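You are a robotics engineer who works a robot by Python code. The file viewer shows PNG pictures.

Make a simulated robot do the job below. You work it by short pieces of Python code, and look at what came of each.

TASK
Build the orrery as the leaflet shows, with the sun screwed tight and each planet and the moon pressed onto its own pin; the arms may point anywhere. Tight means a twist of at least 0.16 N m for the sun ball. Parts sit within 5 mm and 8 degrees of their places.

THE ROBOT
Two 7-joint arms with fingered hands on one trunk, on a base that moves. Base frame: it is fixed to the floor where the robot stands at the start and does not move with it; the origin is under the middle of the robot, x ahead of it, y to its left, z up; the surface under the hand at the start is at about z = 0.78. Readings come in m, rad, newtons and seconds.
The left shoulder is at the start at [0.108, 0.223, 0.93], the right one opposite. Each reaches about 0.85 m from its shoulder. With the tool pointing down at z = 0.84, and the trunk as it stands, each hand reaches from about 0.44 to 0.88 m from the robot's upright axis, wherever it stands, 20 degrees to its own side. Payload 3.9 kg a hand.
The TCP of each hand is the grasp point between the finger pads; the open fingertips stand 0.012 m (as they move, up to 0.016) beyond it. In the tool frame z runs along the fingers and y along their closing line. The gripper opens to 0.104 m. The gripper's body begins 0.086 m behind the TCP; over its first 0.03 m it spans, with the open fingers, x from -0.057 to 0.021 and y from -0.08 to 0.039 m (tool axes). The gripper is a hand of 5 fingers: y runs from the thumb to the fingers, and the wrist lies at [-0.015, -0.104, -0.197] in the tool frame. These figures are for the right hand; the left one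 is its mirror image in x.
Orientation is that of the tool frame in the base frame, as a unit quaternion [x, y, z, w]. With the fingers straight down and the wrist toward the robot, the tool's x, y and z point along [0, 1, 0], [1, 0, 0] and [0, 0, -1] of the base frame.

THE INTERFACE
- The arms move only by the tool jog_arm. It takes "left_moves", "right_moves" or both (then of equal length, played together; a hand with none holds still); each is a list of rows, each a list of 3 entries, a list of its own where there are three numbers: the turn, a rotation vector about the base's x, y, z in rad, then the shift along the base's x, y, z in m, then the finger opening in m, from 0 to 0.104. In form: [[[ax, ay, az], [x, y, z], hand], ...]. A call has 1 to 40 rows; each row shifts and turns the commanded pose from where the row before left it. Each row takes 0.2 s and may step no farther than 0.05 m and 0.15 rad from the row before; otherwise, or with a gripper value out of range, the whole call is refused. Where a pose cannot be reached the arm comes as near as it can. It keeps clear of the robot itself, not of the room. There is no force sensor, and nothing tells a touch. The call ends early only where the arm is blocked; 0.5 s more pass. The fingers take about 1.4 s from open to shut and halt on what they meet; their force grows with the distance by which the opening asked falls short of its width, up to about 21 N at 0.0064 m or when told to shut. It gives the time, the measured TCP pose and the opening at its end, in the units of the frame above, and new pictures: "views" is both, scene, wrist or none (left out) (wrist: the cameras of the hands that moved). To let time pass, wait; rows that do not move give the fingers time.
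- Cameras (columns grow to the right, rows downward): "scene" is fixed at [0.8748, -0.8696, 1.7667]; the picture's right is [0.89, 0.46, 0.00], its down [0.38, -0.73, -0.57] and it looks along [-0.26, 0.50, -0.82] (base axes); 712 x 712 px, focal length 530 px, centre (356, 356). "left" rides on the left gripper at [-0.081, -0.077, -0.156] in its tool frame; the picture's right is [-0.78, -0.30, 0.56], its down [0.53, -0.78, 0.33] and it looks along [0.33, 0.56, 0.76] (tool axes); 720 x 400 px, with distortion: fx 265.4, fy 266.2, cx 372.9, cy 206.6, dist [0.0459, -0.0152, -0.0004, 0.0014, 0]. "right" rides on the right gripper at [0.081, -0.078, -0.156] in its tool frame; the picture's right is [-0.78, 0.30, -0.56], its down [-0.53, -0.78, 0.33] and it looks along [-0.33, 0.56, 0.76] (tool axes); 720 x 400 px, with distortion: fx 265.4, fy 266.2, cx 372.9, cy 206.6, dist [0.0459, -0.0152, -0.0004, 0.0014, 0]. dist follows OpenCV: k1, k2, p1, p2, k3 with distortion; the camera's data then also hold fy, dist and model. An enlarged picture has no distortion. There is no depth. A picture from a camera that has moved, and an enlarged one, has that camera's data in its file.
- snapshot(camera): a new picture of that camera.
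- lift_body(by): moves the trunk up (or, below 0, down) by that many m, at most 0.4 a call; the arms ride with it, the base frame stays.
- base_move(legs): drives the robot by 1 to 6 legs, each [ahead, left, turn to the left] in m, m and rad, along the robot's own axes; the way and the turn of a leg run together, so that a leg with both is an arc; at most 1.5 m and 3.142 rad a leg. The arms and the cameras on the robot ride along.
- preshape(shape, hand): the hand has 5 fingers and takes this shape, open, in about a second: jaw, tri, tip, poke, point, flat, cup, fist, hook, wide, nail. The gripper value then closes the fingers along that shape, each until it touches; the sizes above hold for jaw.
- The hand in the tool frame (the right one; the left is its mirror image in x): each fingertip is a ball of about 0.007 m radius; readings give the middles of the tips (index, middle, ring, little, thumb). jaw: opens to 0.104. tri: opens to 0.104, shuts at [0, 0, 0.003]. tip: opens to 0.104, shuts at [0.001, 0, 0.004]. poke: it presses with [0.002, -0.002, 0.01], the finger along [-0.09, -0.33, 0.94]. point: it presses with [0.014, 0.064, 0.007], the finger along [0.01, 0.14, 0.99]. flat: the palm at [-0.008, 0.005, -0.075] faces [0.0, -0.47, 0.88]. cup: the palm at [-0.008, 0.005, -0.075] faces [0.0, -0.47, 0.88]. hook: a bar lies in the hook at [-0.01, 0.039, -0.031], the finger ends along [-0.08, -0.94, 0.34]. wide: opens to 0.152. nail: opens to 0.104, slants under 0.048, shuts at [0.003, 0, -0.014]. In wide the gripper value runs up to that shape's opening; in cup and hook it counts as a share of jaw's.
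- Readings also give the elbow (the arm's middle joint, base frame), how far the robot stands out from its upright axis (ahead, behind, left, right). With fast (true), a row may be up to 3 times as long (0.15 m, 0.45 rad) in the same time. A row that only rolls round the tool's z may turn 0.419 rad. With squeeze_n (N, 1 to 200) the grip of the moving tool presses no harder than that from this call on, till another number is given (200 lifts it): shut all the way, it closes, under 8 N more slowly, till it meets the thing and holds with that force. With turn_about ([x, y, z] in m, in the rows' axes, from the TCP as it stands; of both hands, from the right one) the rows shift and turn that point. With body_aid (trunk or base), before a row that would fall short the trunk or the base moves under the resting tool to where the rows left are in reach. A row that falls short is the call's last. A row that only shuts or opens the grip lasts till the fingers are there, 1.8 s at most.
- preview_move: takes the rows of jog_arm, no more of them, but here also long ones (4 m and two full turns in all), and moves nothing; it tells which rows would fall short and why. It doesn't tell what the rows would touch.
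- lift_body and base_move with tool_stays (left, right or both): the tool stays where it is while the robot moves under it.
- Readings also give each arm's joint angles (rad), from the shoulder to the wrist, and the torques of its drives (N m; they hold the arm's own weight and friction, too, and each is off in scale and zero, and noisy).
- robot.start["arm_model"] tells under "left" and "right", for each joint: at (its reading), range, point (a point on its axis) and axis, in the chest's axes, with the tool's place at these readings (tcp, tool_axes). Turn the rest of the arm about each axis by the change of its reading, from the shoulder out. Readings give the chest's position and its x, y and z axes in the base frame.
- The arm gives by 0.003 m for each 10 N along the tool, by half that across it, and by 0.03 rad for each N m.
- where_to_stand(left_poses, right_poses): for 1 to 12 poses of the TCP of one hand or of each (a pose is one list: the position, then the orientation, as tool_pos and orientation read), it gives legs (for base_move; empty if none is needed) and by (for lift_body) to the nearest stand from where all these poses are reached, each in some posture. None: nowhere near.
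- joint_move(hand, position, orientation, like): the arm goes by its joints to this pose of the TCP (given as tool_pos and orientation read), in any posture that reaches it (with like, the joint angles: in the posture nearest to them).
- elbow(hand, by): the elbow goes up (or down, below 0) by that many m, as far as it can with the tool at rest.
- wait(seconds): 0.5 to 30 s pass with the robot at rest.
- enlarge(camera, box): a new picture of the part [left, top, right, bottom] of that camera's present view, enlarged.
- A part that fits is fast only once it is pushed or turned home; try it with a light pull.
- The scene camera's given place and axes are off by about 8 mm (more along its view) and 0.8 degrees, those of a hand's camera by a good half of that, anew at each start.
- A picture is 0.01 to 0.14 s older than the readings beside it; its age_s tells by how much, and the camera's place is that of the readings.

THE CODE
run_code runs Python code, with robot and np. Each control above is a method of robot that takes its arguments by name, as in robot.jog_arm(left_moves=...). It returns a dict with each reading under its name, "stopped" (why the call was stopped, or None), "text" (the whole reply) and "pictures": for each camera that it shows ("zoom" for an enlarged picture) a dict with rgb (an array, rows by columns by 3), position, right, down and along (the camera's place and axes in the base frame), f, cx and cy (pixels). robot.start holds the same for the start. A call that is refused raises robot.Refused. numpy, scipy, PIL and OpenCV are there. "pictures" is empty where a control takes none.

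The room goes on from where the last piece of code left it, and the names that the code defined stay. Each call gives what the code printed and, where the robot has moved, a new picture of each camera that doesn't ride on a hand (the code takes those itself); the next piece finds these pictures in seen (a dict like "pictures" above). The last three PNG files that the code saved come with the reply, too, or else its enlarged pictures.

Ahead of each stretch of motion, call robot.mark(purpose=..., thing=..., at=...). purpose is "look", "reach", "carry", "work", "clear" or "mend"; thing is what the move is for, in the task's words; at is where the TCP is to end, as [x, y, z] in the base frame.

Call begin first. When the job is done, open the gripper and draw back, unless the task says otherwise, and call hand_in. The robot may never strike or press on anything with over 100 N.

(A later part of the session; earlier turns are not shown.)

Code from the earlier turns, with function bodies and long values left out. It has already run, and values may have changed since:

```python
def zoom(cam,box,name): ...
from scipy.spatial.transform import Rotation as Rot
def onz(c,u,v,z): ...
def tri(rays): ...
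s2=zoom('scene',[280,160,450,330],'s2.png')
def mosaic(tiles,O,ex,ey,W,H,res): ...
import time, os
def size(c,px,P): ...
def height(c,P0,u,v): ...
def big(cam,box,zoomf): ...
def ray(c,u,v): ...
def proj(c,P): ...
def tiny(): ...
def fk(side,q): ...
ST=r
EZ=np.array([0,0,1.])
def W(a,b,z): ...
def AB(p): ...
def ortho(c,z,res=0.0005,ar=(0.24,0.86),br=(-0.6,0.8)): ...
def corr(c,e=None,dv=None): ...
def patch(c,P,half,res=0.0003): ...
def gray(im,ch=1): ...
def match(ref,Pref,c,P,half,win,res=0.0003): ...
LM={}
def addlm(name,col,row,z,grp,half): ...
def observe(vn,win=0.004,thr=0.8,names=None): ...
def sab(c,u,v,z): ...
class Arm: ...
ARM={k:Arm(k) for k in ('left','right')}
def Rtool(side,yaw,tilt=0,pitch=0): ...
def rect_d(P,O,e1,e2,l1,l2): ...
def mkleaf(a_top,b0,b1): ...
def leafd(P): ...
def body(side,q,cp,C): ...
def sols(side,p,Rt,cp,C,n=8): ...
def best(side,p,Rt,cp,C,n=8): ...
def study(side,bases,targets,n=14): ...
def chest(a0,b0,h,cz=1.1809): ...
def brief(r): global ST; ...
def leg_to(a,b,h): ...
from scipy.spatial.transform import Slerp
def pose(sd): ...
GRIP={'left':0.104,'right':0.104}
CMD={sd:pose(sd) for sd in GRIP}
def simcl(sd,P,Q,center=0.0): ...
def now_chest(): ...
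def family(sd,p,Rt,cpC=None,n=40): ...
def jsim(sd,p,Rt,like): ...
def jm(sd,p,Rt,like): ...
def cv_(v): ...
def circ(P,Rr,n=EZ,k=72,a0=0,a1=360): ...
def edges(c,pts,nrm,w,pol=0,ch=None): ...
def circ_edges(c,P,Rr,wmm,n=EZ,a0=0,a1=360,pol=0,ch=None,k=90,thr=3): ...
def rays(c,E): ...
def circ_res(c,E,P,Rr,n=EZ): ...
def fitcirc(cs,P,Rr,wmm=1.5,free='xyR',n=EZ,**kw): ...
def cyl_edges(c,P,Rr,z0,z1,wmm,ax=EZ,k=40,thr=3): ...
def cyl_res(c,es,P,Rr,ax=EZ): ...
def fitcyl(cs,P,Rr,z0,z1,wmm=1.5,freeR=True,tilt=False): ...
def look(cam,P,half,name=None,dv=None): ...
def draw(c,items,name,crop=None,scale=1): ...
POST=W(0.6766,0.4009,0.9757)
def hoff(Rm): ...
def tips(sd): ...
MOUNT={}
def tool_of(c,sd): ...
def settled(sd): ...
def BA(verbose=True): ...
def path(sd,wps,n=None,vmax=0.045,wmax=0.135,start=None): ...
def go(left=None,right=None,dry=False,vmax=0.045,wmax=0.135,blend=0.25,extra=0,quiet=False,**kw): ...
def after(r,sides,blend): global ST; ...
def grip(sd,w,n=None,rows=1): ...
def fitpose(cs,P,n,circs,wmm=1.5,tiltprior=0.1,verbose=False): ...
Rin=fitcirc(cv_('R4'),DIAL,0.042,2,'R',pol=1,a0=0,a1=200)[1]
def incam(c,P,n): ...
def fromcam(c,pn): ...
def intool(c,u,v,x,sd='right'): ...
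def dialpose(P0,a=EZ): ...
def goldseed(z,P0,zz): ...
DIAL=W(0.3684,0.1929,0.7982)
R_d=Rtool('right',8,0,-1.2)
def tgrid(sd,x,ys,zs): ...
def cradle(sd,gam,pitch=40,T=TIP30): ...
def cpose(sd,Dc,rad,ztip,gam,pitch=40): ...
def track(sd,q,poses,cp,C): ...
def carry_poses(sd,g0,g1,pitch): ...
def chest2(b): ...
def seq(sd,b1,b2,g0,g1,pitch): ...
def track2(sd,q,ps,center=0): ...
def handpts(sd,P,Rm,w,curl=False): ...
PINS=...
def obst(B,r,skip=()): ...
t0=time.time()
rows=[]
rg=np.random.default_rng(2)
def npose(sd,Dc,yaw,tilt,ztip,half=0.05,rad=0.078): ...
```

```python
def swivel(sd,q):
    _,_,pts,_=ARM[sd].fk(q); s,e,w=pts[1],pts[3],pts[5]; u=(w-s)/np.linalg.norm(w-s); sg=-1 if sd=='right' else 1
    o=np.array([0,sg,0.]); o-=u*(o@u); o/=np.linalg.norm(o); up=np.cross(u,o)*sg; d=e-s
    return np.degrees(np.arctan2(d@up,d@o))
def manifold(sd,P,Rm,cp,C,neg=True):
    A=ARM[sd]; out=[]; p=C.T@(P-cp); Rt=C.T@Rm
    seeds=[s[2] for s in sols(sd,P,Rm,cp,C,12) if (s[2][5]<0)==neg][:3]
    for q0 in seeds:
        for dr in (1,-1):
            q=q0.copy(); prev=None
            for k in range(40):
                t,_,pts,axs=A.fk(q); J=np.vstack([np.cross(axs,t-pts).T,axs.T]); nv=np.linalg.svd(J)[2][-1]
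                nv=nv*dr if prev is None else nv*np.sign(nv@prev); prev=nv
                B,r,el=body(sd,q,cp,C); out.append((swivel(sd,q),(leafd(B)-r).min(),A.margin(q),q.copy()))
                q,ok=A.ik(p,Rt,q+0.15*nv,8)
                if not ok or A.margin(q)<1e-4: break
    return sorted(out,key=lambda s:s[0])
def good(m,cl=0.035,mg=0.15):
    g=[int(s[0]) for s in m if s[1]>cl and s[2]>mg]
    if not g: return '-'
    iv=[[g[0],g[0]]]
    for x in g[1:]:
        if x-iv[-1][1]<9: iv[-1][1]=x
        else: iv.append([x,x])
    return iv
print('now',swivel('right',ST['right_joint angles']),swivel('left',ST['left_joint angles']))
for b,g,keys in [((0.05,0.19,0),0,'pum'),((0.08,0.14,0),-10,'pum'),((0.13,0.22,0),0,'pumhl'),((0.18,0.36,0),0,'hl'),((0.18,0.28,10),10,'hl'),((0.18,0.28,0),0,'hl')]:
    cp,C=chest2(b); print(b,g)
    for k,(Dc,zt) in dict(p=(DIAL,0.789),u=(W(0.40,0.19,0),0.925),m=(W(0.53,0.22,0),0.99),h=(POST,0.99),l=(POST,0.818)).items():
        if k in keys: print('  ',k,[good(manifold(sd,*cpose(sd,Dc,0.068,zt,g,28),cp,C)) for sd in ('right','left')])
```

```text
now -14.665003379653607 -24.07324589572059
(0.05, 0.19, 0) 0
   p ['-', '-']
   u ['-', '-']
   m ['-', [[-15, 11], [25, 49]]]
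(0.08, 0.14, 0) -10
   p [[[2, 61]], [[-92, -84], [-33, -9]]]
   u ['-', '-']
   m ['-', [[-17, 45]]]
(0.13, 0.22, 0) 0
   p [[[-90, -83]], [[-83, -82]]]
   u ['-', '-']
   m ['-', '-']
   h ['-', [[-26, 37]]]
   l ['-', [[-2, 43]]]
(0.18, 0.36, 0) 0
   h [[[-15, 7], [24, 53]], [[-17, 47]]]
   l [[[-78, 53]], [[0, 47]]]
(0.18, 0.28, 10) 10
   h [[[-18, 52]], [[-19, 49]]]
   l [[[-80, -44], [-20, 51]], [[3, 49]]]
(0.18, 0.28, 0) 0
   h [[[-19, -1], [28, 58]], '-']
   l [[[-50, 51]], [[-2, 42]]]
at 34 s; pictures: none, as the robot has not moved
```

```python
def manifold(sd,P,Rm,cp,C,neg=True,seed=None):
    A=ARM[sd]; out=[]; p=C.T@(P-cp); Rt=C.T@Rm; seeds=[]
    for q0 in ([seed] if seed is not None else [])+([[1.4,0.25,-2.1,1.6,-1.9,1.15,0],[0.9,0.6,-1.4,1.8,-2.2,1.5,0]] if not neg else [[1.1,0.4,-1.2,1.5,1,-1.1,0.7],[0.3,0.6,-0.5,2,0.6,-1.3,0.5]]):
        q,ok=A.ik(p,Rt,q0,40)
        if ok and (q[5]<0)==neg: seeds.append(q)
    if not seeds: seeds=[s[2] for s in sols(sd,P,Rm,cp,C,12) if (s[2][5]<0)==neg][:2]
    for q0 in seeds[:2]:
        for dr in (1,-1):
            q=q0.copy(); prev=None
            for k in range(40):
                t,_,pts,axs=A.fk(q); J=np.vstack([np.cross(axs,t-pts).T,axs.T]); nv=np.linalg.svd(J)[2][-1]
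                nv=nv*dr if prev is None else nv*np.sign(nv@prev); prev=nv
                B,r,el=body(sd,q,cp,C); out.append((swivel(sd,q),(leafd(B)-r).min(),A.margin(q),q.copy()))
                q,ok=A.ik(p,Rt,q+0.1*nv,8)
                if not ok or A.margin(q)<1e-4: break
    return sorted(out,key=lambda s:s[0])
for b,g,keys in [((0.05,0.17,0),-5,'pum'),((0.08,0.17,0),-5,'pum'),((0.05,0.19,0),0,'pum'),((0.11,0.2,0),-5,'pum'),((0.18,0.36,0),0,'hl'),((0.18,0.30,10),10,'hl'),((0.18,0.30,0),0,'hl'),((0.18,0.24,15),25,'hl')]:
    cp,C=chest2(b); print(b,g)
    for k,(Dc,zt) in dict(p=(DIAL,0.789),u=(W(0.40,0.19,0),0.925),m=(W(0.50,0.20,0),0.99),h=(POST,0.99),l=(POST,0.818)).items():
        if k in keys: print('  ',k,[good(manifold(sd,*cpose(sd,Dc,0.068,zt,g,28),cp,C,False),0.03,0.1) for sd in ('right','left')])
```

```text
(0.05, 0.17, 0) -5
   p [[[-27, 61]], [[-32, 56]]]
   u [[[-11, 64]], [[-14, 58]]]
   m [[[-16, 60]], [[-16, 53]]]
(0.08, 0.17, 0) -5
   p [[[-22, 63]], [[-27, 2], [31, 57]]]
   u [[[-7, 69]], [[-11, 58]]]
   m [[[-13, 60]], [[-16, 53]]]
(0.05, 0.19, 0) 0
   p [[[-30, 57]], [[-30, 57]]]
   u [[[-12, 60]], [[-12, 60]]]
   m [[[-15, 58]], [[-14, 53]]]
(0.11, 0.2, 0) -5
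   p [[[-19, 14], [24, 60]], [[-22, -18], [45, 62]]]
   u [[[-6, 66]], [[-3, 69]]]
   m [[[-11, 60]], [[-14, 57]]]
(0.18, 0.36, 0) 0
   h [[[-22, 58]], [[-21, 50]]]
   l [[[-42, 57]], [[-2, 51]]]
(0.18, 0.3, 10) 10
   h [[[-23, 56]], [[-22, 54]]]
   l [[[-45, 55]], [[1, 51]]]
(0.18, 0.3, 0) 0
   h [[[-23, 59]], [[-22, 45]]]
   l [[[-42, 59]], [[-2, 48]]]
(0.18, 0.24, 15) 25
   h [[[-31, 56]], [[-19, 54]]]
   l [[[-28, 55]], [[3, 54]]]
at 34 s; pictures: none, as the robot has not moved
```

```python
SHAPE={'left':'jaw','right':'wide'}
def simcl(sd,P,Q,G=None,skip=(),center=0.0):
    cp,C=now_chest(); q=np.array(ST[sd+'_joint angles']); out=[]; ob=(9,'')
    for i,(p,Rm) in enumerate(zip(P[1:],Q[1:].as_matrix())):
        q,ok=ARM[sd].ik(C.T@(p-cp),C.T@Rm,q,center=center); B,r,el=body(sd,q,cp,C); out.append((ok,(leafd(B[:18])-r[:18]).min(),ARM[sd].margin(q)))
        d,k=obst(*handpts(sd,p,Rm,GRIP[sd] if G is None else G[i],SHAPE[sd]=='tip'),skip)
        if d<ob[0]: ob=(d,k,i)
    o=np.array(out); return 'ok %s armcl %.3f hand %.3f %s@%d margin %.2f end q %s sw %.0f'%(o[:,0].all(),o[:,1].min(),*ob,o[:,2].min(),q.round(2),swivel(sd,q))
robot.mark(purpose='mend',thing='dial',at=list(W(0.54,0.2,1.14)))
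p0=CMD['right'][0]
Rw=[(p0-[0,0,0.005],R_d,0.13),(p0-[0,0,0.005],R_d,0.152)]
go(right=Rw,vmax=0.003)
Rw=[(p0+[0,0,0.04],R_d,0.152),(W(0.44,0.19,0.92),Rtool('right',0,0),0.15),(W(0.56,0.19,1.14),Rtool('right',-10,0),0.104)]
go(right=Rw,dry=True)
go(right=Rw)
robot.mark(purpose='mend',thing='dial',at=list(W(0.368,0.11,0.82)))
brief(robot.preshape(shape='jaw',hand='right')); SHAPE['right']='jaw'; GRIP['right']=0.104
zs=look('scene',DIAL,0.11); p,a,e=fitpose(zs,DIAL,EZ,[dict(R=0.01205,pol=-1,ch=[1,1,-1]),dict(R=Rin,pol=1)],5); print(AB(p),a,e)
p,_,e,_=fitcirc(zs,np.array([p[0],p[1],0.7982]),0.01205,4,'xy',pol=-1,ch=[1,1,-1]); print(AB(p),e); DIAL=p; draw(zs,[circ(p,0.07,k=48)],'s.png')
```

```text
t 36.1
 right [0.3684 0.1964 0.7841] w 0.1519 err mm [-0.3  0.5 -0.7] deg [ 0.  -0.1  0. ] el [ 0.14 -0.09  1.09] cl 0.110 q [-0.05  1.08 -1.03  2.26 -0.24 -0.98  1.32]
right 10 ok True armcl 0.086 hand 0.016 juphub@0 margin 0.02 end q [ 1.06  0.77 -0.64  2.19  0.87 -1.99  1.04] sw -35
t 39.2
 right [0.56   0.1893 1.1393] w 0.0982 err mm [-0.  -0.7 -0.7] deg [ 0.4 -0.   0.2] el [ 0.35 -0.05  1.19] cl 0.123 q [ 1.19  0.89 -0.83  2.21  0.97 -1.86  1.14]
t 40.1 stopped None base [0.133 0.416] h -0.9 chest [0.106 0.417 1.26 ]
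 left tcp [0.6637 0.586  1.1386] w 0.0591 elbow [0.3  0.91 1.16] cl 0.093 q [ 0.9   1.01 -0.75  1.77  1.89 -0.65 -0.62]
 right tcp [0.56   0.1892 1.1393] w 0.0971 elbow [ 0.35 -0.05  1.19] cl 0.122 q [ 1.19  0.89 -0.83  2.21  0.97 -1.86  1.14]
[0.3667 0.1906 0.8008] [-0.002   0.0032  1.    ] 0.04758807009036192
[0.3647 0.1926 0.7982] 0.05020616707642877
at 40 s; pictures: scene, s.png
```

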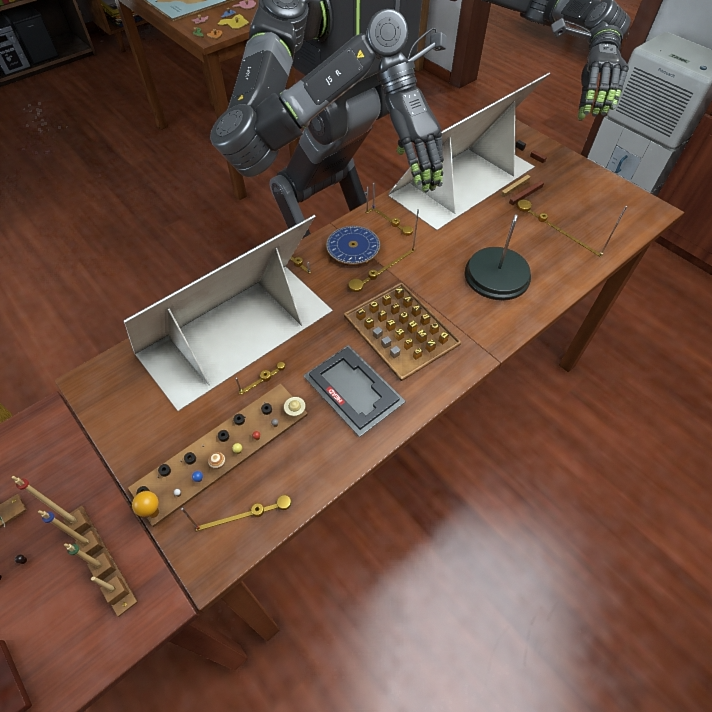

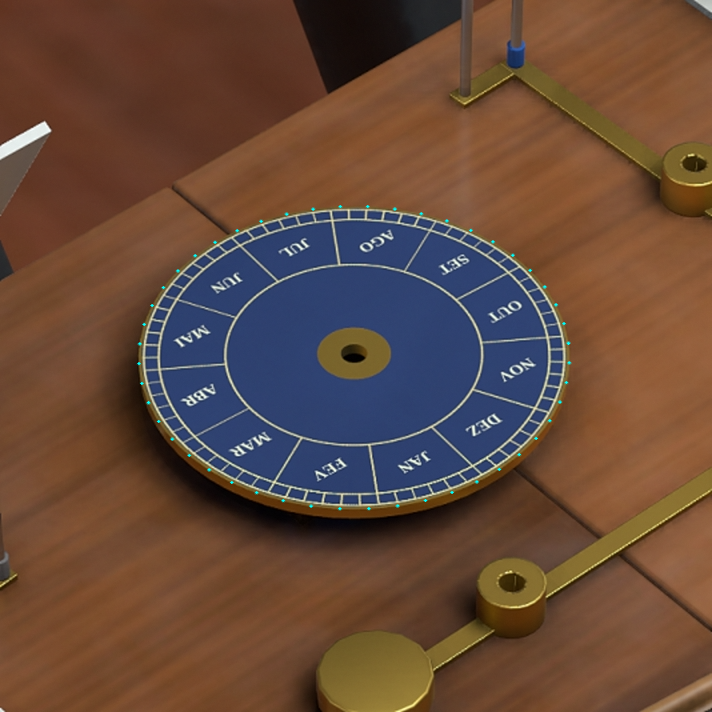

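```python
ACT=[n for n in LM if not n.startswith('mon')]
def base(a,b,h,**kw):
    x0,y0,h0=ST['robot x, y, heading']
    r=robot.base_move(legs=[leg_to(a,b,h)],**kw); brief(r)
    for sd in CMD: resync(sd)
MOUNT['left']=(np.array([-0.081,-0.077,-0.156]),MOUNT['left'][1]); MOUNT['right']=(np.array([0.0812,-0.0776,-0.1556]),MOUNT['right'][1])
def resync(sd):
    p,Rm=pose(sd); p2,R2=settled(sd); CMD[sd]=((p+p2)/2,Slerp([0,1],Rot.from_matrix([Rm,R2]))(0.5).as_matrix())
robot.mark(purpose='reach',thing='dial',at=list(W(0.365,0.14,0.815)))
base(0.05,0.19,0)
def qat(sd,P,Rm,sw,neg,cpC=None):
    m=manifold(sd,P,Rm,*(cpC or now_chest()),neg); s=min(m,key=lambda s:abs(s[0]-sw)+(100 if s[2]<0.05 else 0)); return s
def jsim(sd,q1,q0=None,other=None):
    cp,C=now_chest(); q0=np.array(ST[sd+'_joint angles']) if q0 is None else q0; od='left' if sd=='right' else 'right'
    qo=np.array(ST[od+'_joint angles']) if other is None else other; t,Rm,_,_=ARM[od].fk(qo); Bo,ro,_=body(od,qo,cp,C); H,rh=handpts(od,C@t+cp,C@Rm,GRIP[od]); Bo=np.vstack([Bo,H]); ro=np.concatenate([ro,rh]); worst=9
    for s in np.linspace(0,1,9):
        q=q0+(q1-q0)*s; B,r,el=body(sd,q,cp,C); t,Rm,_,_=ARM[sd].fk(q); t=C@t+cp; H,rh=handpts(sd,t,C@Rm,GRIP[sd]); B=np.vstack([B,H]); r=np.concatenate([r,rh])
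        d,k=obst(B,r); do=(np.linalg.norm(B[:,None]-Bo[None],axis=2)-r[:,None]-ro[None]).min(); worst=min(worst,d,do)
        print('  ',AB(t).round(2),'%.3f %s other %.3f'%(d,k,do))
    return worst
PRE={'right':cpose('right',W(0.47,0.19,0),0.14,1.07,0,28),'left':cpose('left',W(0.47,0.19,0),0.14,1.07,0,28)}
QP={sd:qat(sd,*PRE[sd],28,False) for sd in PRE}
for sd in QP: print(sd,QP[sd][:3],QP[sd][3].round(2))
print('right first'); jsim('right',QP['right'][3]); print('then left'); jsim('left',QP['left'][3],other=QP['right'][3])
```

```text
t 42.7 stopped None base [0.051 0.192] h 0.2 chest [0.025 0.19  1.261]
 left tcp [0.5809 0.3682 1.1397] w 0.0591 elbow [0.22 0.69 1.16] cl 0.114 q [ 0.9   1.01 -0.75  1.77  1.89 -0.65 -0.62]
 right tcp [ 0.4824 -0.0317  1.1406] w 0.0971 elbow [ 0.27 -0.28  1.19] cl 0.146 q [ 1.2   0.89 -0.83  2.2   0.97 -1.87  1.14]
right (np.float64(29.213090719284764), np.float64(0.08680960407614437), np.float64(0.4159953635746061)) [ 2.15  0.53 -2.15  1.92 -1.32  1.3  -0.26]
left (np.float64(29.209484306757215), np.float64(0.10435284592247114), np.float64(0.4237776750966704)) [ 2.14  0.51 -2.14  1.91 -1.32  1.31 -0.26]
right first
   [ 0.48 -0.03  1.14] 0.091 leaf other 0.315
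   [0.56 0.03 1.2 ] 0.133 leaf other 0.288
   [0.6  0.09 1.27] 0.181 leaf other 0.237
   [0.58 0.17 1.33] 0.196 leaf other 0.193
   [0.54 0.24 1.34] 0.185 leaf other 0.138
   [0.48 0.29 1.29] 0.166 leaf other 0.104
   [0.44 0.28 1.2 ] 0.152 leaf other 0.124
   [0.45 0.2  1.11] 0.119 leaf other 0.155
   [0.48 0.07 1.08] 0.004 leaf other 0.233
then left
   [0.58 0.37 1.14] 0.114 leaf other 0.233
   [0.63 0.35 1.17] 0.121 leaf other 0.238
   [0.65 0.3  1.24] 0.123 leaf other 0.184
   [0.62 0.24 1.29] 0.139 leaf other 0.113
   [0.55 0.16 1.31] 0.160 leaf other 0.035
   [0.47 0.12 1.27] 0.179 leaf other -0.017
   [0.42 0.13 1.18] 0.152 leaf other 0.017
   [0.43 0.2  1.1 ] 0.132 leaf other 0.058
   [0.48 0.31 1.08] 0.054 leaf other 0.133
at 43 s; pictures: scene
```

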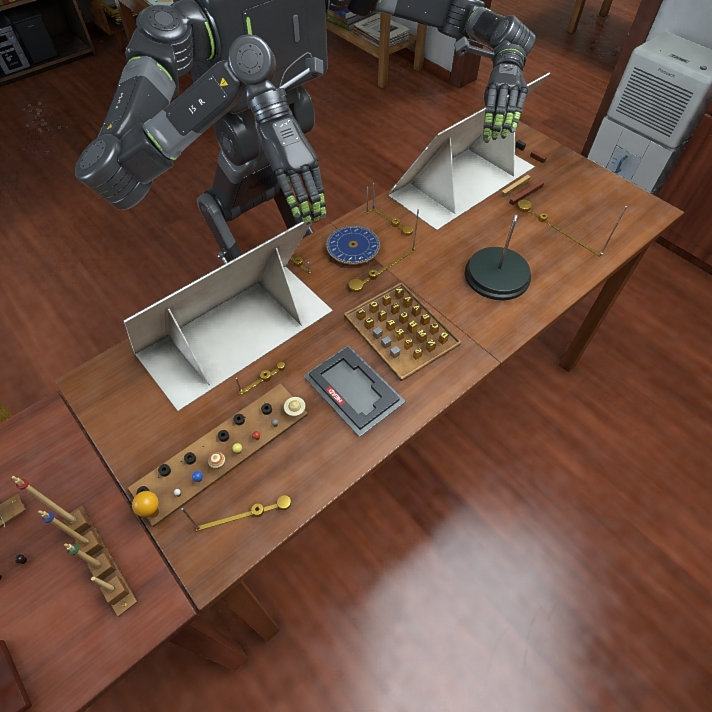

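```python
PRE={'right':cpose('right',W(0.50,0.19,0),0.22,1.10,0,28),'left':cpose('left',W(0.50,0.19,0),0.22,1.10,0,28)}
QP={sd:qat(sd,*PRE[sd],24,False) for sd in PRE}
for sd in QP: print(sd,np.round(QP[sd][:3],3),QP[sd][3].round(2))
print('right first'); w1=jsim('right',QP['right'][3]); print('then left'); w2=jsim('left',QP['left'][3],other=QP['right'][3])
```

```text
right [23.665  0.118  0.428] [ 2.17  0.73 -2.14  1.83 -1.35  1.42 -0.51]
left [23.948  0.125  0.43 ] [ 2.17  0.71 -2.14  1.82 -1.34  1.42 -0.5 ]
right first
   [ 0.48 -0.03  1.14] 0.091 leaf other 0.315
   [0.56 0.01 1.2 ] 0.138 leaf other 0.299
   [0.61 0.06 1.28] 0.190 leaf other 0.268
   [0.61 0.13 1.34] 0.200 leaf other 0.229
   [0.57 0.19 1.35] 0.174 leaf other 0.176
   [0.53 0.23 1.31] 0.177 leaf other 0.122
   [0.5  0.21 1.22] 0.180 leaf other 0.145
   [0.5  0.13 1.14] 0.082 leaf other 0.187
   [ 0.51 -0.01  1.11] 0.045 leaf other 0.294
then left
   [0.58 0.37 1.14] 0.114 leaf other 0.294
   [0.64 0.37 1.18] 0.124 leaf other 0.308
   [0.66 0.34 1.24] 0.123 leaf other 0.291
   [0.64 0.29 1.31] 0.142 leaf other 0.227
   [0.58 0.22 1.32] 0.169 leaf other 0.154
   [0.51 0.18 1.28] 0.195 leaf other 0.118
   [0.47 0.19 1.2 ] 0.171 leaf other 0.144
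   [0.47 0.27 1.13] 0.103 leaf other 0.194
   [0.51 0.39 1.11] 0.067 leaf other 0.294
at 43 s; pictures: none, as the robot has not moved
```

```python
for sd in ('right','left'): jm(sd,*PRE[sd],QP[sd][3]); resync(sd)
def both(Dc,rad,zt,w=0.035,g=0): return {sd:(*cpose(sd,Dc,rad,zt,g,28),w) for sd in ('left','right')}
way=[both(W(0.47,0.205,0),0.10,1.08,0.05),both(W(0.40,0.195,0),0.085,0.96,0.035),both(DIAL,0.085,0.87),both(DIAL,0.085,0.812)]
Lw=[w['left'] for w in way]; Rw=[w['right'] for w in way]
def dry2(Lw,Rw,skip=(),**kw):
    N=max(len(path(sd,w,**kw)[0]) for sd,w in (('left',Lw),('right',Rw)) if w); res={}
    for sd,w in (('left',Lw),('right',Rw)):
        if not w: continue
        res[sd]=path(sd,w,N,**kw); print(sd,N,simcl(sd,res[sd][1],res[sd][2],[r[2] for r in res[sd][0]],skip))
    d=9
    for i in range(N):
        Hs=[handpts(sd,res[sd][1][i+1],res[sd][2][i+1].as_matrix(),res[sd][0][i][2],SHAPE[sd]=='tip') if sd in res else handpts(sd,*CMD[sd],GRIP[sd],SHAPE[sd]=='tip') for sd in ('left','right')]
        d=min(d,(np.linalg.norm(Hs[0][0][:,None]-Hs[1][0][None],axis=2)-Hs[0][1][:,None]-Hs[1][1][None]).min())
    print('hand to hand %.3f'%d); return {sd+'_moves':r[0] for sd,r in res.items()}
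args=dry2(Lw,Rw); print(robot.preview_move(**args)['text'].split('\n')[0])
```

```text
t 50.0 stopped None base [0.051 0.192] h 0.3 chest [0.025 0.191 1.26 ]
 left tcp [0.581  0.3687 1.1396] w 0.0591 elbow [0.21 0.69 1.16] cl 0.114 q [ 0.9   1.01 -0.75  1.77  1.89 -0.65 -0.62]
 right tcp [ 0.5117 -0.0104  1.1143] w 0.0971 elbow [ 0.28 -0.25  1.39] cl 0.118 q [ 2.13  0.75 -2.08  1.84 -1.38  1.46 -0.49]
t 55.6 stopped None base [0.051 0.192] h 0.3 chest [0.025 0.191 1.263]
 left tcp [0.5106 0.3917 1.1128] w 0.0595 elbow [0.28 0.62 1.39] cl 0.125 q [ 2.14  0.73 -2.09  1.84 -1.36  1.44 -0.5 ]
 right tcp [ 0.5105 -0.0119  1.1135] w 0.0971 elbow [ 0.28 -0.24  1.39] cl 0.119 q [ 2.14  0.75 -2.09  1.84 -1.38  1.45 -0.49]
left 12 ok True armcl 0.072 hand 0.019 moon@11 margin 0.21 end q [ 1.57  0.22 -2.36  1.96 -1.97  1.04  0.42] sw 49
right 12 ok True armcl 0.074 hand 0.017 merc@11 margin 0.21 end q [ 1.57  0.23 -2.36  1.96 -1.98  1.04  0.43] sw 49
hand to hand 0.029
every row is in reach
at 56 s; pictures: scene
```

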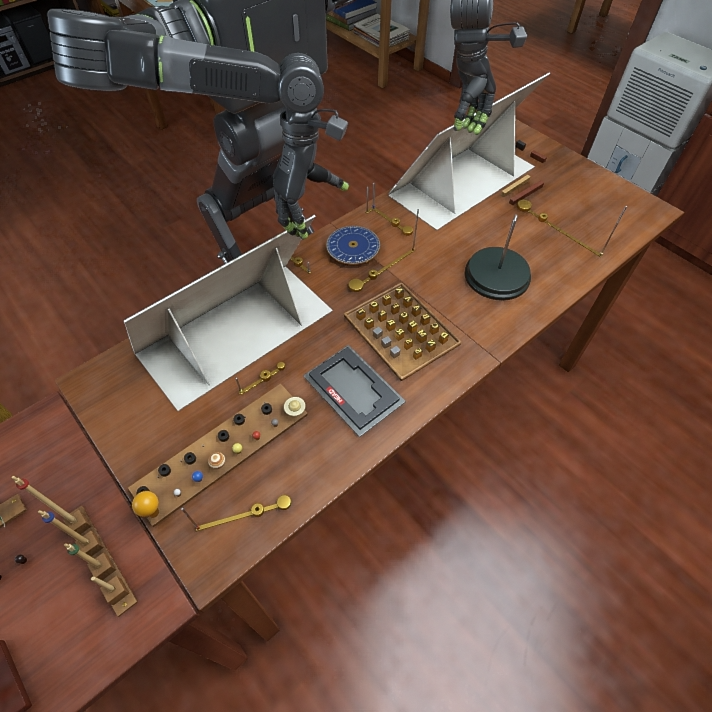

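```python
TIP45=np.array([[0.0064,0.0298,0.0047],[-0.011,0.030,0.0045],[-0.0273,0.031,-0.0002],[-0.042,0.030,-0.011],[0,-0.031,0.003]])
PIT=34
def cpose(sd,Dc,rad,ztip,gam,pitch=None):
    Rm,off,out,_=cradle(sd,gam,pitch or PIT,TIP45); P=np.array([Dc[0],Dc[1],ztip])+out*np.sqrt(rad**2-0.0168**2)+off; return P,Rm
def both(Dc,rad,zt,w=0.045,g=-6): return {sd:(*cpose(sd,Dc,rad,zt,g),w) for sd in ('left','right')}
for rad in (0.082,0.066):
    b_=both(DIAL,rad,0.789); Hs=[handpts(sd,*b_[sd]) for sd in b_]
    D_=np.linalg.norm(Hs[0][0][:,None]-Hs[1][0][None],axis=2)-Hs[0][1][:,None]-Hs[1][1][None]
    print(rad,[obst(*h) for h in Hs],'h2h',D_.min().round(3),'wrists',D_[-4:,-4:].min().round(3))
way=[both(W(0.47,0.205,0),0.10,1.08,0.055),both(W(0.395,0.195,0),0.088,0.96),both(DIAL,0.085,0.87),both(DIAL,0.085,0.815)]
Lw=[w['left'] for w in way]; Rw=[w['right'] for w in way]
args=dry2(Lw,Rw); t=robot.preview_move(**args)['text'].split('\n')[0]; print(t)
if t.startswith('every'):
    go(left=Lw,right=Rw)
    for sd in CMD: print(sd,swivel(sd,ST[sd+'_joint angles']),[AB(t).round(4) for t in tips(sd)])
    zs=look('scene',DIAL+[0,0,0.03],0.13); draw(zs,list(tips('right'))+list(tips('left')),'s.png')
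    for sd in CMD:
        z=look(sd,DIAL+[0,0,0.0],0.09); draw(z,list(tips('right'))+list(tips('left'))+[circ(DIAL,0.012,k=24)],sd[0]+'.png')
```

```text
0.082 [(np.float64(0.023204547635727553), 'ehub'), (np.float64(0.014848885091337775), 'merc')] h2h 0.047 wrists 0.06
0.066 [(np.float64(0.031665841752452725), 'moon'), (np.float64(0.02830507125797669), 'merc')] h2h 0.014 wrists 0.027
left 13 ok True armcl 0.062 hand 0.032 moon@12 margin 0.25 end q [ 1.57  0.32 -2.32  1.99 -2.04  0.97  0.29] sw 44
right 13 ok True armcl 0.077 hand 0.021 merc@12 margin 0.22 end q [ 1.58  0.29 -2.35  2.03 -2.05  0.98  0.58] sw 47
hand to hand 0.053
every row is in reach
t 61.4
 left [0.3855 0.2516 0.8357] w 0.0455 err mm [3.4 0.  0.8] deg [ 0.1 -0.1  0.2] el [0.37 0.52 1.23] cl 0.057 q [ 1.5   0.38 -2.23  2.   -2.06  1.06  0.24]
 right [0.3689 0.1302 0.8341] w 0.0440 err mm [-0.5 -1.  -0.8] deg [ 0.3  0.1 -0.2] el [ 0.37 -0.13  1.22] cl 0.044 q [ 1.49  0.37 -2.24  2.04 -2.09  1.09  0.52]
left 37.68951100658802 [array([0.3931, 0.2735, 0.8165]), array([0.3762, 0.2735, 0.8146]), array([0.3596, 0.2756, 0.8159]), array([0.344 , 0.2847, 0.8234]), array([0.3842, 0.2251, 0.8502])]
right 39.01162240594335 [array([0.3721, 0.1077, 0.8151]), array([0.3549, 0.1105, 0.8134]), array([0.3394, 0.1104, 0.8138]), array([0.3212, 0.1071, 0.8222]), array([0.3733, 0.1561, 0.8491])]
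at 61 s; pictures: scene, s.png, l.png, r.png
```

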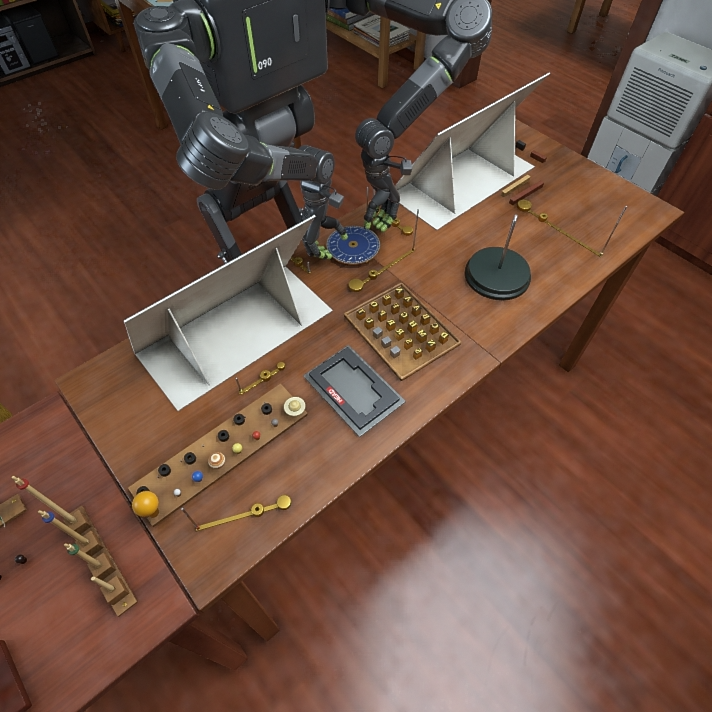

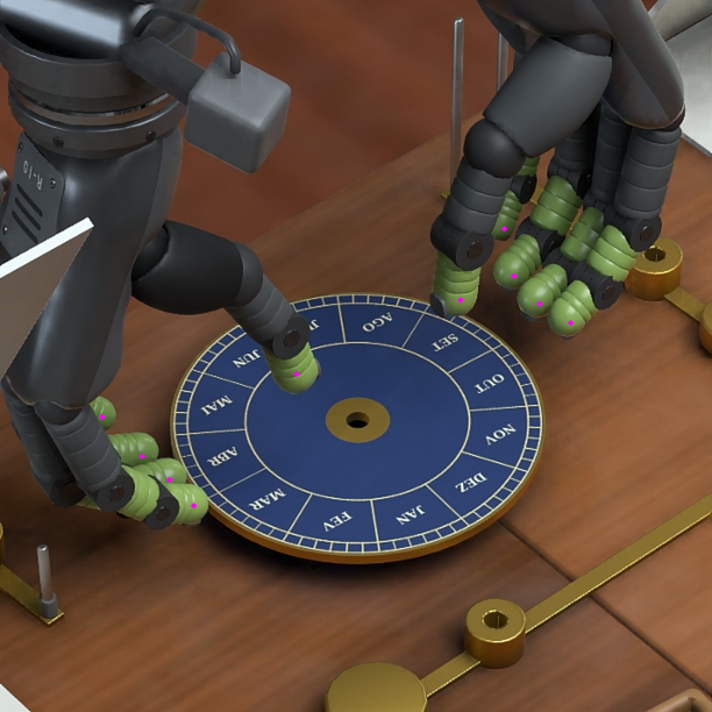

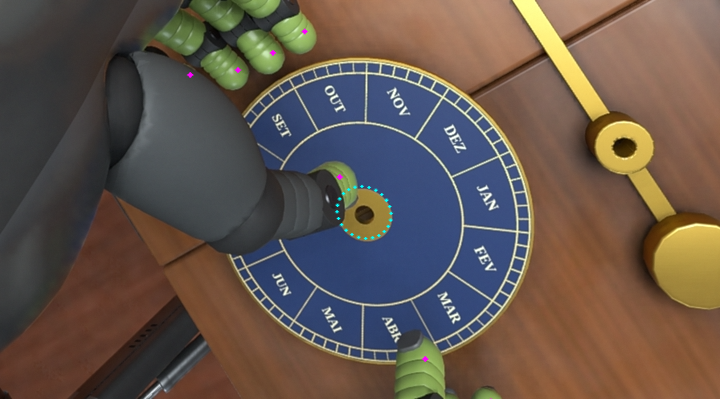

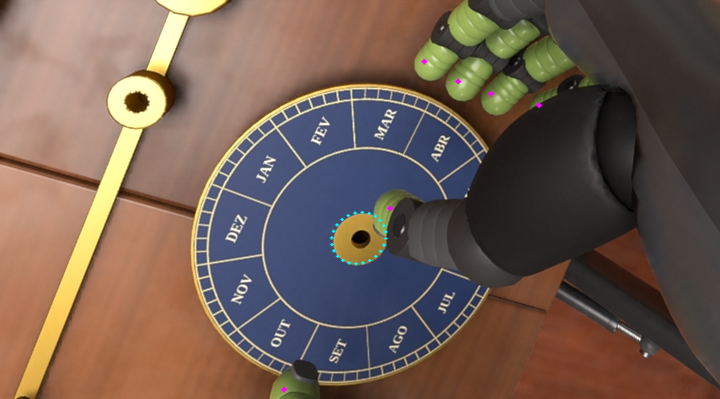

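```python
for sd,pts in (('right',[('DIP',165,511,0.013),('PIP',117,493,0.015),('midPIP',68,491,-0.003)]),('left',[('DIP',605,292,-0.013),('PIP',645,235,-0.015)])):
    pt,Rt=CMD[sd]
    for nm,u,v,x in pts:
        q=intool(zs,u,v,x,sd); print(sd,nm,q,AB(pt+Rt@q))
    print(ST[sd+'_fingertips'])
z1=look('scene',tips('right')[1]+W(0,-0.012,0.005),0.02,'s.png')
z2=look('scene',tips('left')[1]+W(0,0.012,0.005),0.02,'s2.png')
```

```text
right DIP [ 0.013   0.0365 -0.011 ] [0.3753 0.0924 0.8246]
right PIP [ 0.015   0.0416 -0.0357] [0.3716 0.0746 0.8423]
right midPIP [-0.003   0.0547 -0.0364] [0.3524 0.0674 0.8338]
[[0.0061, 0.0287, 0.0042], [-0.0114, 0.0295, 0.0036], [-0.0264, 0.0313, 0.0001], [-0.0425, 0.0315, -0.0122], [0.0001, -0.0302, 0.0025]]
left DIP [-0.013   0.0356 -0.0111] [0.3967 0.2874 0.8256]
left PIP [-0.015   0.0422 -0.0353] [0.397  0.3064 0.842 ]
[[-0.0058, 0.0292, 0.0042], [0.0112, 0.0294, 0.0043], [0.0276, 0.0296, 0.0006], [0.0423, 0.0322, -0.0121], [0.0, -0.0301, 0.0028]]
at 61 s; pictures: s.png, s2.png
```

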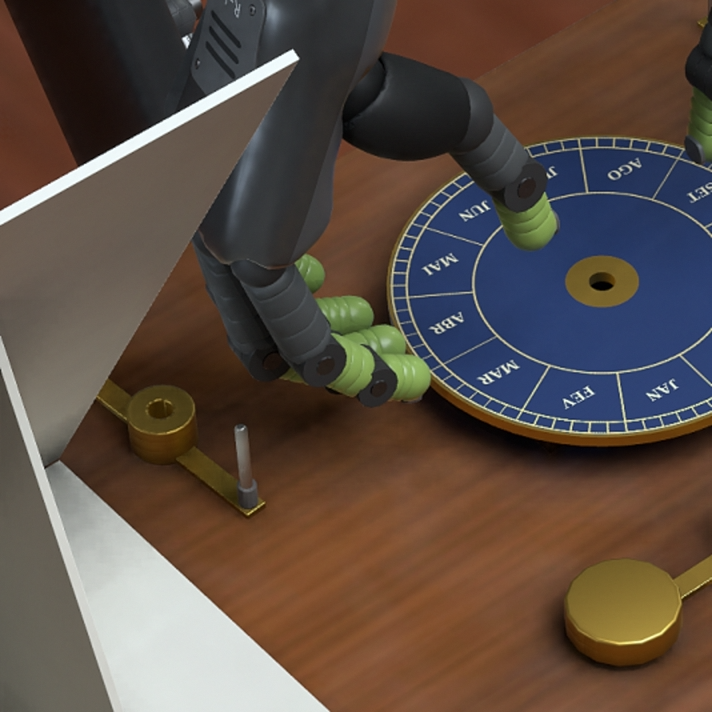

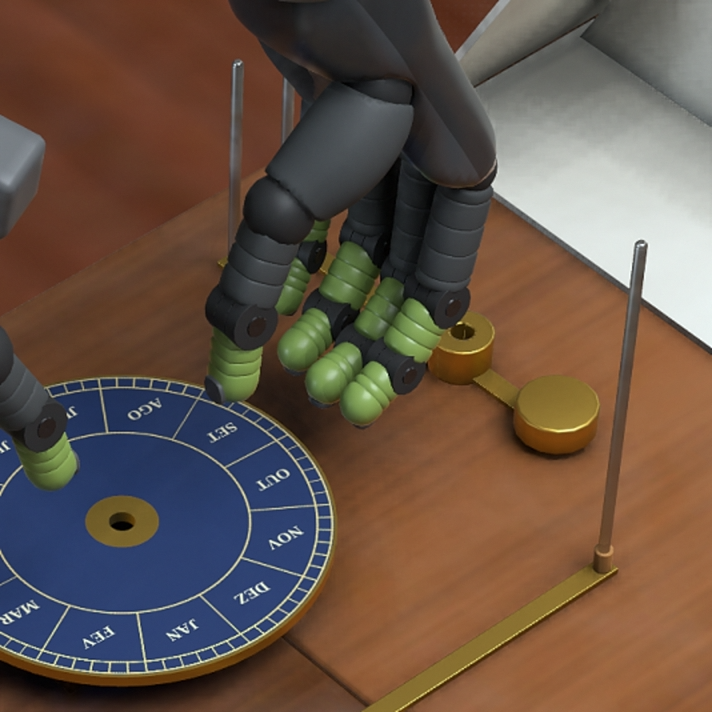

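```python
G=-14
way=[both(DIAL,0.084,0.806,g=G),both(DIAL,0.083,0.795,g=G),both(DIAL,0.080,0.7900,g=G),both(DIAL,0.0705,0.7903,g=G)]
Lw=[w['left'] for w in way]; Rw=[w['right'] for w in way]
dry2(Lw,Rw,vmax=0.006,wmax=0.06)
go(left=Lw,right=Rw,vmax=0.006,wmax=0.06,blend=0)
def dial2(P0,a=EZ,sides=('right',),name='r.png'):
    out={}
    for sd in sides:
        z=look(sd,P0,0.085); p=goldseed(z,P0,P0[2])
        D3=[dict(R=0.01205,pol=-1,ch=[1,1,-1],a0=-100,a1=80),dict(R=Rin,pol=1,a0=-110,a1=80),dict(R=0.07005,pol=-1,a0=-70,a1=45)]
        p,n,e=fitpose(z,P0 if np.linalg.norm(p-P0)>0.02 else (p+P0)/2,a,D3[:2],4,tiltprior=0.05); p,n,e=fitpose(z,p,n,D3,2,verbose=True)
        draw(z,[circ(p,k['R'],n,48) for k in D3],sd[0]+'.png'); print(sd,AB(p),AB(n),round(e,3)); out[sd]=(p,n,z)
    return out
o=dial2(DIAL,sides=('right','left')); p,n,_=o['right']
for sd in CMD: print(sd,[(np.linalg.norm((t-p)[:2]).round(4),((t-p)@n).round(4)) for t in tips(sd)[[0,1,2,4]]],ST[sd+'_fingertips'][:3])
zs=look('scene',DIAL+[0,0,0.02],0.12); draw(zs,[circ(p,0.07,n,48)],'s.png')
```

```text
left 8 ok True armcl 0.041 hand 0.024 ehub@4 margin 0.30 end q [ 1.46  0.31 -2.25  1.89 -2.08  1.    0.1 ] sw 40
right 8 ok True armcl 0.068 hand 0.014 merc@3 margin 0.33 end q [ 1.4   0.31 -2.22  1.96 -2.11  1.12  0.67] sw 39
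hand to hand 0.023
t 63.6
 left [0.3857 0.2351 0.8109] w 0.0457 err mm [-0.8  0.9  0.7] deg [-0.   0.   0.1] el [0.37 0.51 1.2 ] cl 0.042 q [ 1.42  0.35 -2.2   1.91 -2.1   1.05  0.08]
 right [0.3646 0.1458 0.8101] w 0.0452 err mm [ 0.2  0.2 -0.1] deg [0.1 0.3 0.3] el [ 0.38 -0.12  1.19] cl 0.055 q [ 1.4   0.31 -2.21  1.97 -2.1   1.13  0.66]
   res [(0.01205, 62, 0.02), (np.float64(0.041211831672926955), 70, -0.0), (0.07005, 72, 0.0)]
right [0.3627 0.1915 0.7996] [-0.0139  0.0175  0.9997] 0.03
   res [(0.01205, 54, 0.01), (np.float64(0.041211831672926955), 69, 0.14), (0.07005, 72, -0.03)]
left [0.364  0.1898 0.7992] [ 0.0175 -0.0037  0.9998] 0.105
left [(np.float64(0.0725), np.float64(-0.0073)), (np.float64(0.0698), np.float64(-0.0093)), (np.float64(0.0732), np.float64(-0.0074)), (np.float64(0.0252), np.float64(0.0258))] [[-0.0058, 0.0292, 0.0042], [0.011, 0.0306, 0.004], [0.0273, 0.0316, -0.0006]]
right [(np.float64(0.0704), np.float64(-0.0112)), (np.float64(0.0655), np.float64(-0.0113)), (np.float64(0.0685), np.float64(-0.0103)), (np.float64(0.0226), np.float64(0.0248))] [[0.0054, 0.0314, 0.0041], [-0.011, 0.0299, 0.0037], [-0.0264, 0.0313, 0.0001]]
at 64 s; pictures: scene, r.png, l.png, s.png
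```

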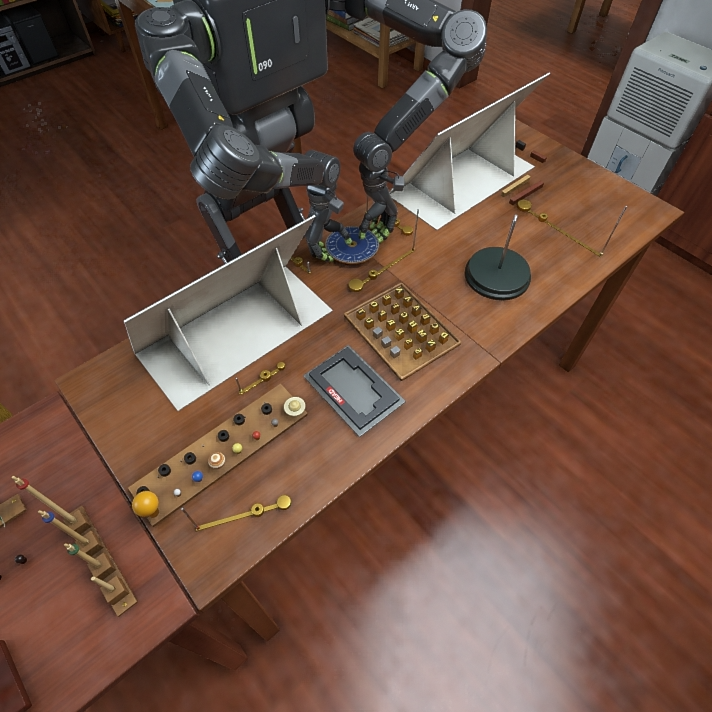

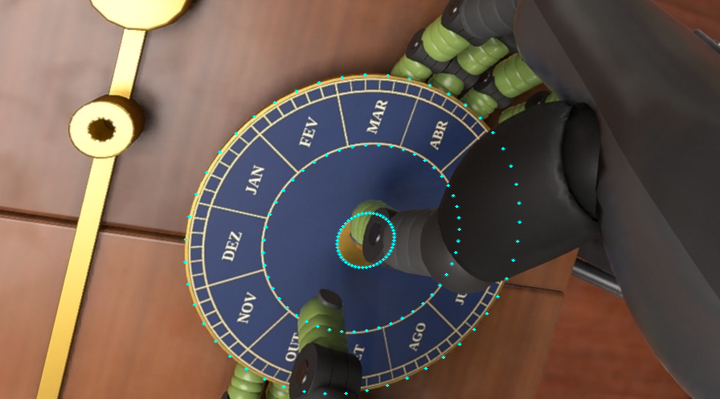

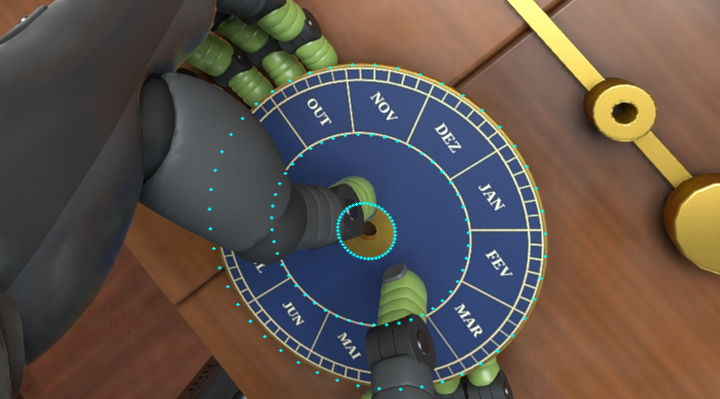

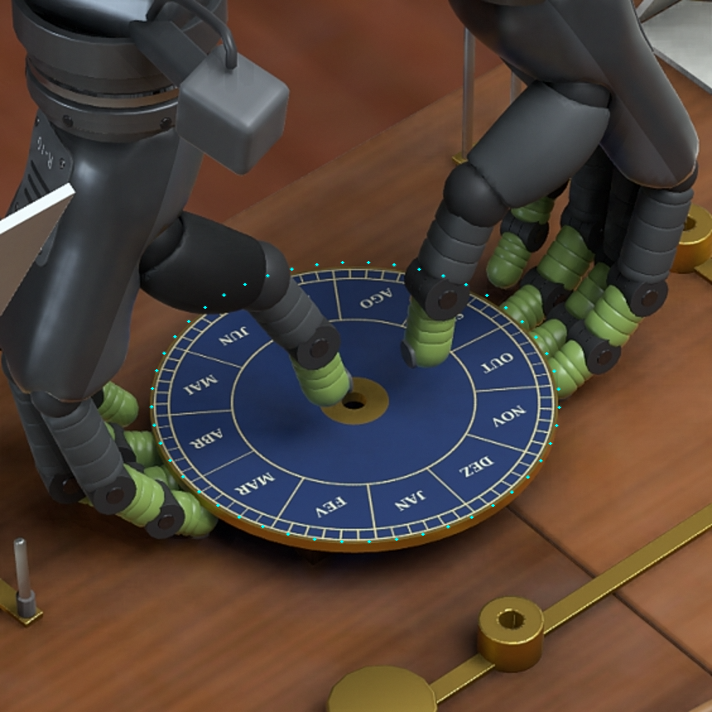

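```python
robot.mark(purpose='carry',thing='dial',at=list(W(0.68,0.35,0.84)))
way=[both(DIAL,0.068,0.7915,g=G),both(DIAL,0.0675,0.797,g=G),both(DIAL,0.0675,0.812,g=G)]
Lw=[w['left'] for w in way]; Rw=[w['right'] for w in way]
go(left=Lw,right=Rw,vmax=0.005,blend=0)
o=dial2(DIAL+[0,0,0.024],sides=('right',)); p,n,_=o['right']
for sd in CMD: print(sd,[(float(np.linalg.norm((t-p)[:2]).round(4)),float(((t-p)@n).round(4))) for t in tips(sd)[[0,1,2,4]]],ST[sd+'_fingertips'][:3])
zs=look('scene',DIAL+[0,0,0.03],0.12)
ps,ns,e=fitpose(zs,p,n,[dict(R=0.01205,pol=-1,ch=[1,1,-1],a0=-60,a1=120),dict(R=Rin,pol=1,a0=-100,a1=60)],3,verbose=True); print(AB(ps),AB(ns),e)
draw(zs,[circ(ps,0.07,ns,48)],'s.png')
```

```text
t 65.5
 left [0.3864 0.2325 0.8323] w 0.0455 err mm [0.7 1.3 0.4] deg [0.1 0.  0.1] el [0.37 0.52 1.22] cl 0.053 q [ 1.47  0.36 -2.17  1.95 -2.06  1.09  0.07]
 right [0.3628 0.1478 0.8309] w 0.0451 err mm [-2.4 -0.8 -1. ] deg [ 0.2  0.2 -0.2] el [ 0.37 -0.12  1.21] cl 0.059 q [ 1.44  0.32 -2.18  2.02 -2.06  1.16  0.67]
   res [(0.01205, 60, 0.04), (np.float64(0.041211831672926955), 68, 0.0), (0.07005, 72, -0.01)]
right [0.3614 0.1895 0.8231] [-0.0822  0.0273  0.9962] 0.041
left [(0.0729, -0.0112), (0.0686, -0.0102), (0.0709, -0.0086), (0.0263, 0.0224)] [[-0.0058, 0.0292, 0.0042], [0.0109, 0.0286, 0.0032], [0.0271, 0.0299, 0.0001]]
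right [(0.0661, -0.0134), (0.0616, -0.0134), (0.065, -0.0114), (0.0191, 0.0213)] [[0.0066, 0.0301, 0.0037], [-0.011, 0.0299, 0.0037], [-0.0264, 0.0313, 0.0001]]
   res [(0.01205, 72, 0.0), (np.float64(0.041211831672926955), 72, -0.0)]
[0.3627 0.1876 0.8242] [-0.0739  0.0277  0.9969] 0.025636192114285306
at 66 s; pictures: scene, r.png, s.png
```

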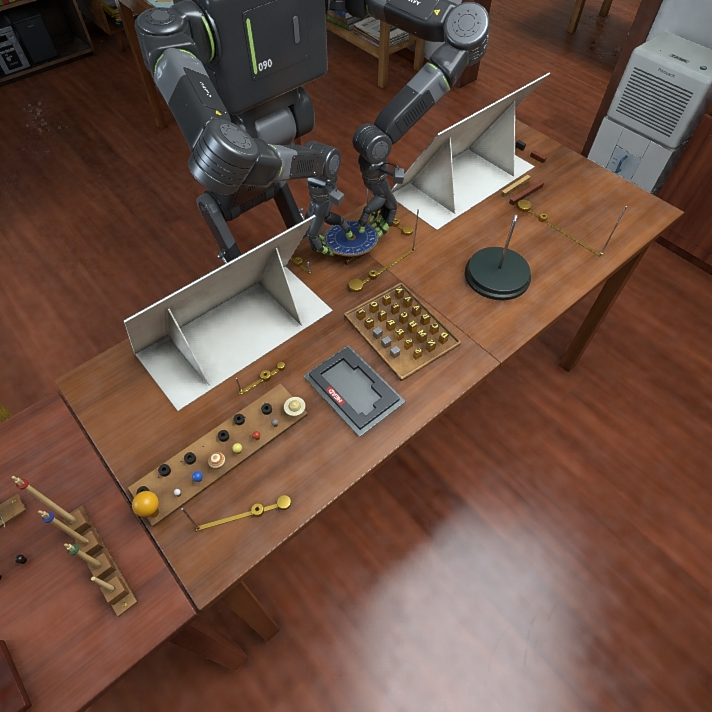

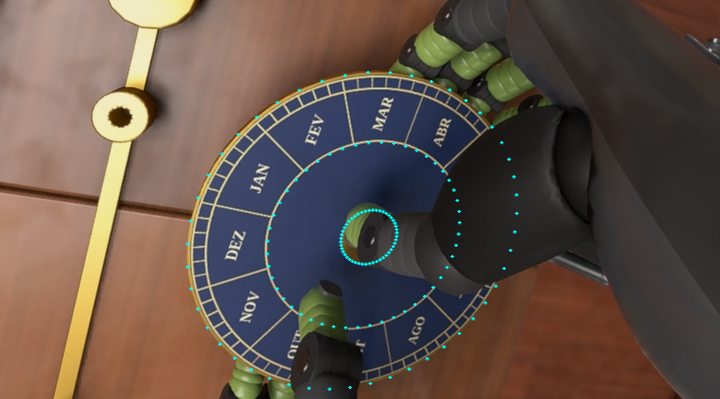

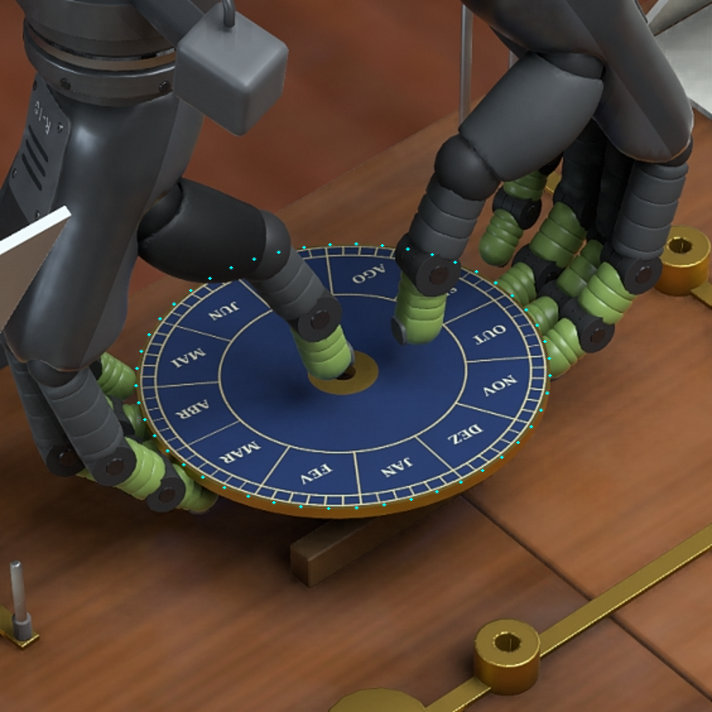

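```python
def attach(P,n):
    """remember both hands relative to a part's centre"""
    return dict(P=np.array(P),rel={sd:(CMD[sd][0]-P,CMD[sd][1].copy()) for sd in CMD},n=np.array(n))
def pair(A,P,Rd=np.eye(3)): return {sd:(P+Rd@A['rel'][sd][0],Rd@A['rel'][sd][1]) for sd in A['rel']}
def rot_to(n,frac=1.0,target=EZ):
    ax=np.cross(n,target); return Rot.from_rotvec(ax/np.linalg.norm(ax)*np.arcsin(np.linalg.norm(ax))*frac).as_matrix()
A_=attach(W(0.362,0.1888,0.8235),(n+ns)/np.linalg.norm(n+ns))
Rl=rot_to(A_['n'],0.75); Rz=lambda d:Rot.from_rotvec(EZ*np.radians(d)).as_matrix()
way=[pair(A_,W(0.365,0.19,0.88),Rz(3)@Rl),pair(A_,W(0.39,0.195,0.965),Rz(8)@Rl),pair(A_,W(0.47,0.21,1.005),Rz(12)@Rl),pair(A_,W(0.547,0.231,1.012),Rz(14)@Rl)]
Lw=[w['left'] for w in way]; Rw=[w['right'] for w in way]
args=dry2(Lw,Rw,vmax=0.02); t=robot.preview_move(**args)['text'].split('\n')[0]; print(t)
```

```text
left 18 ok True armcl 0.059 hand 0.048 moon@0 margin 0.41 end q [ 1.77  0.43 -1.91  1.51 -1.44  1.37 -0.43] sw 18
right 18 ok True armcl 0.079 hand 0.039 merc@0 margin 0.40 end q [ 1.74  0.23 -1.88  1.38 -1.41  1.37 -0.34] sw 19
hand to hand 0.016
every row is in reach
at 66 s; pictures: scene
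```

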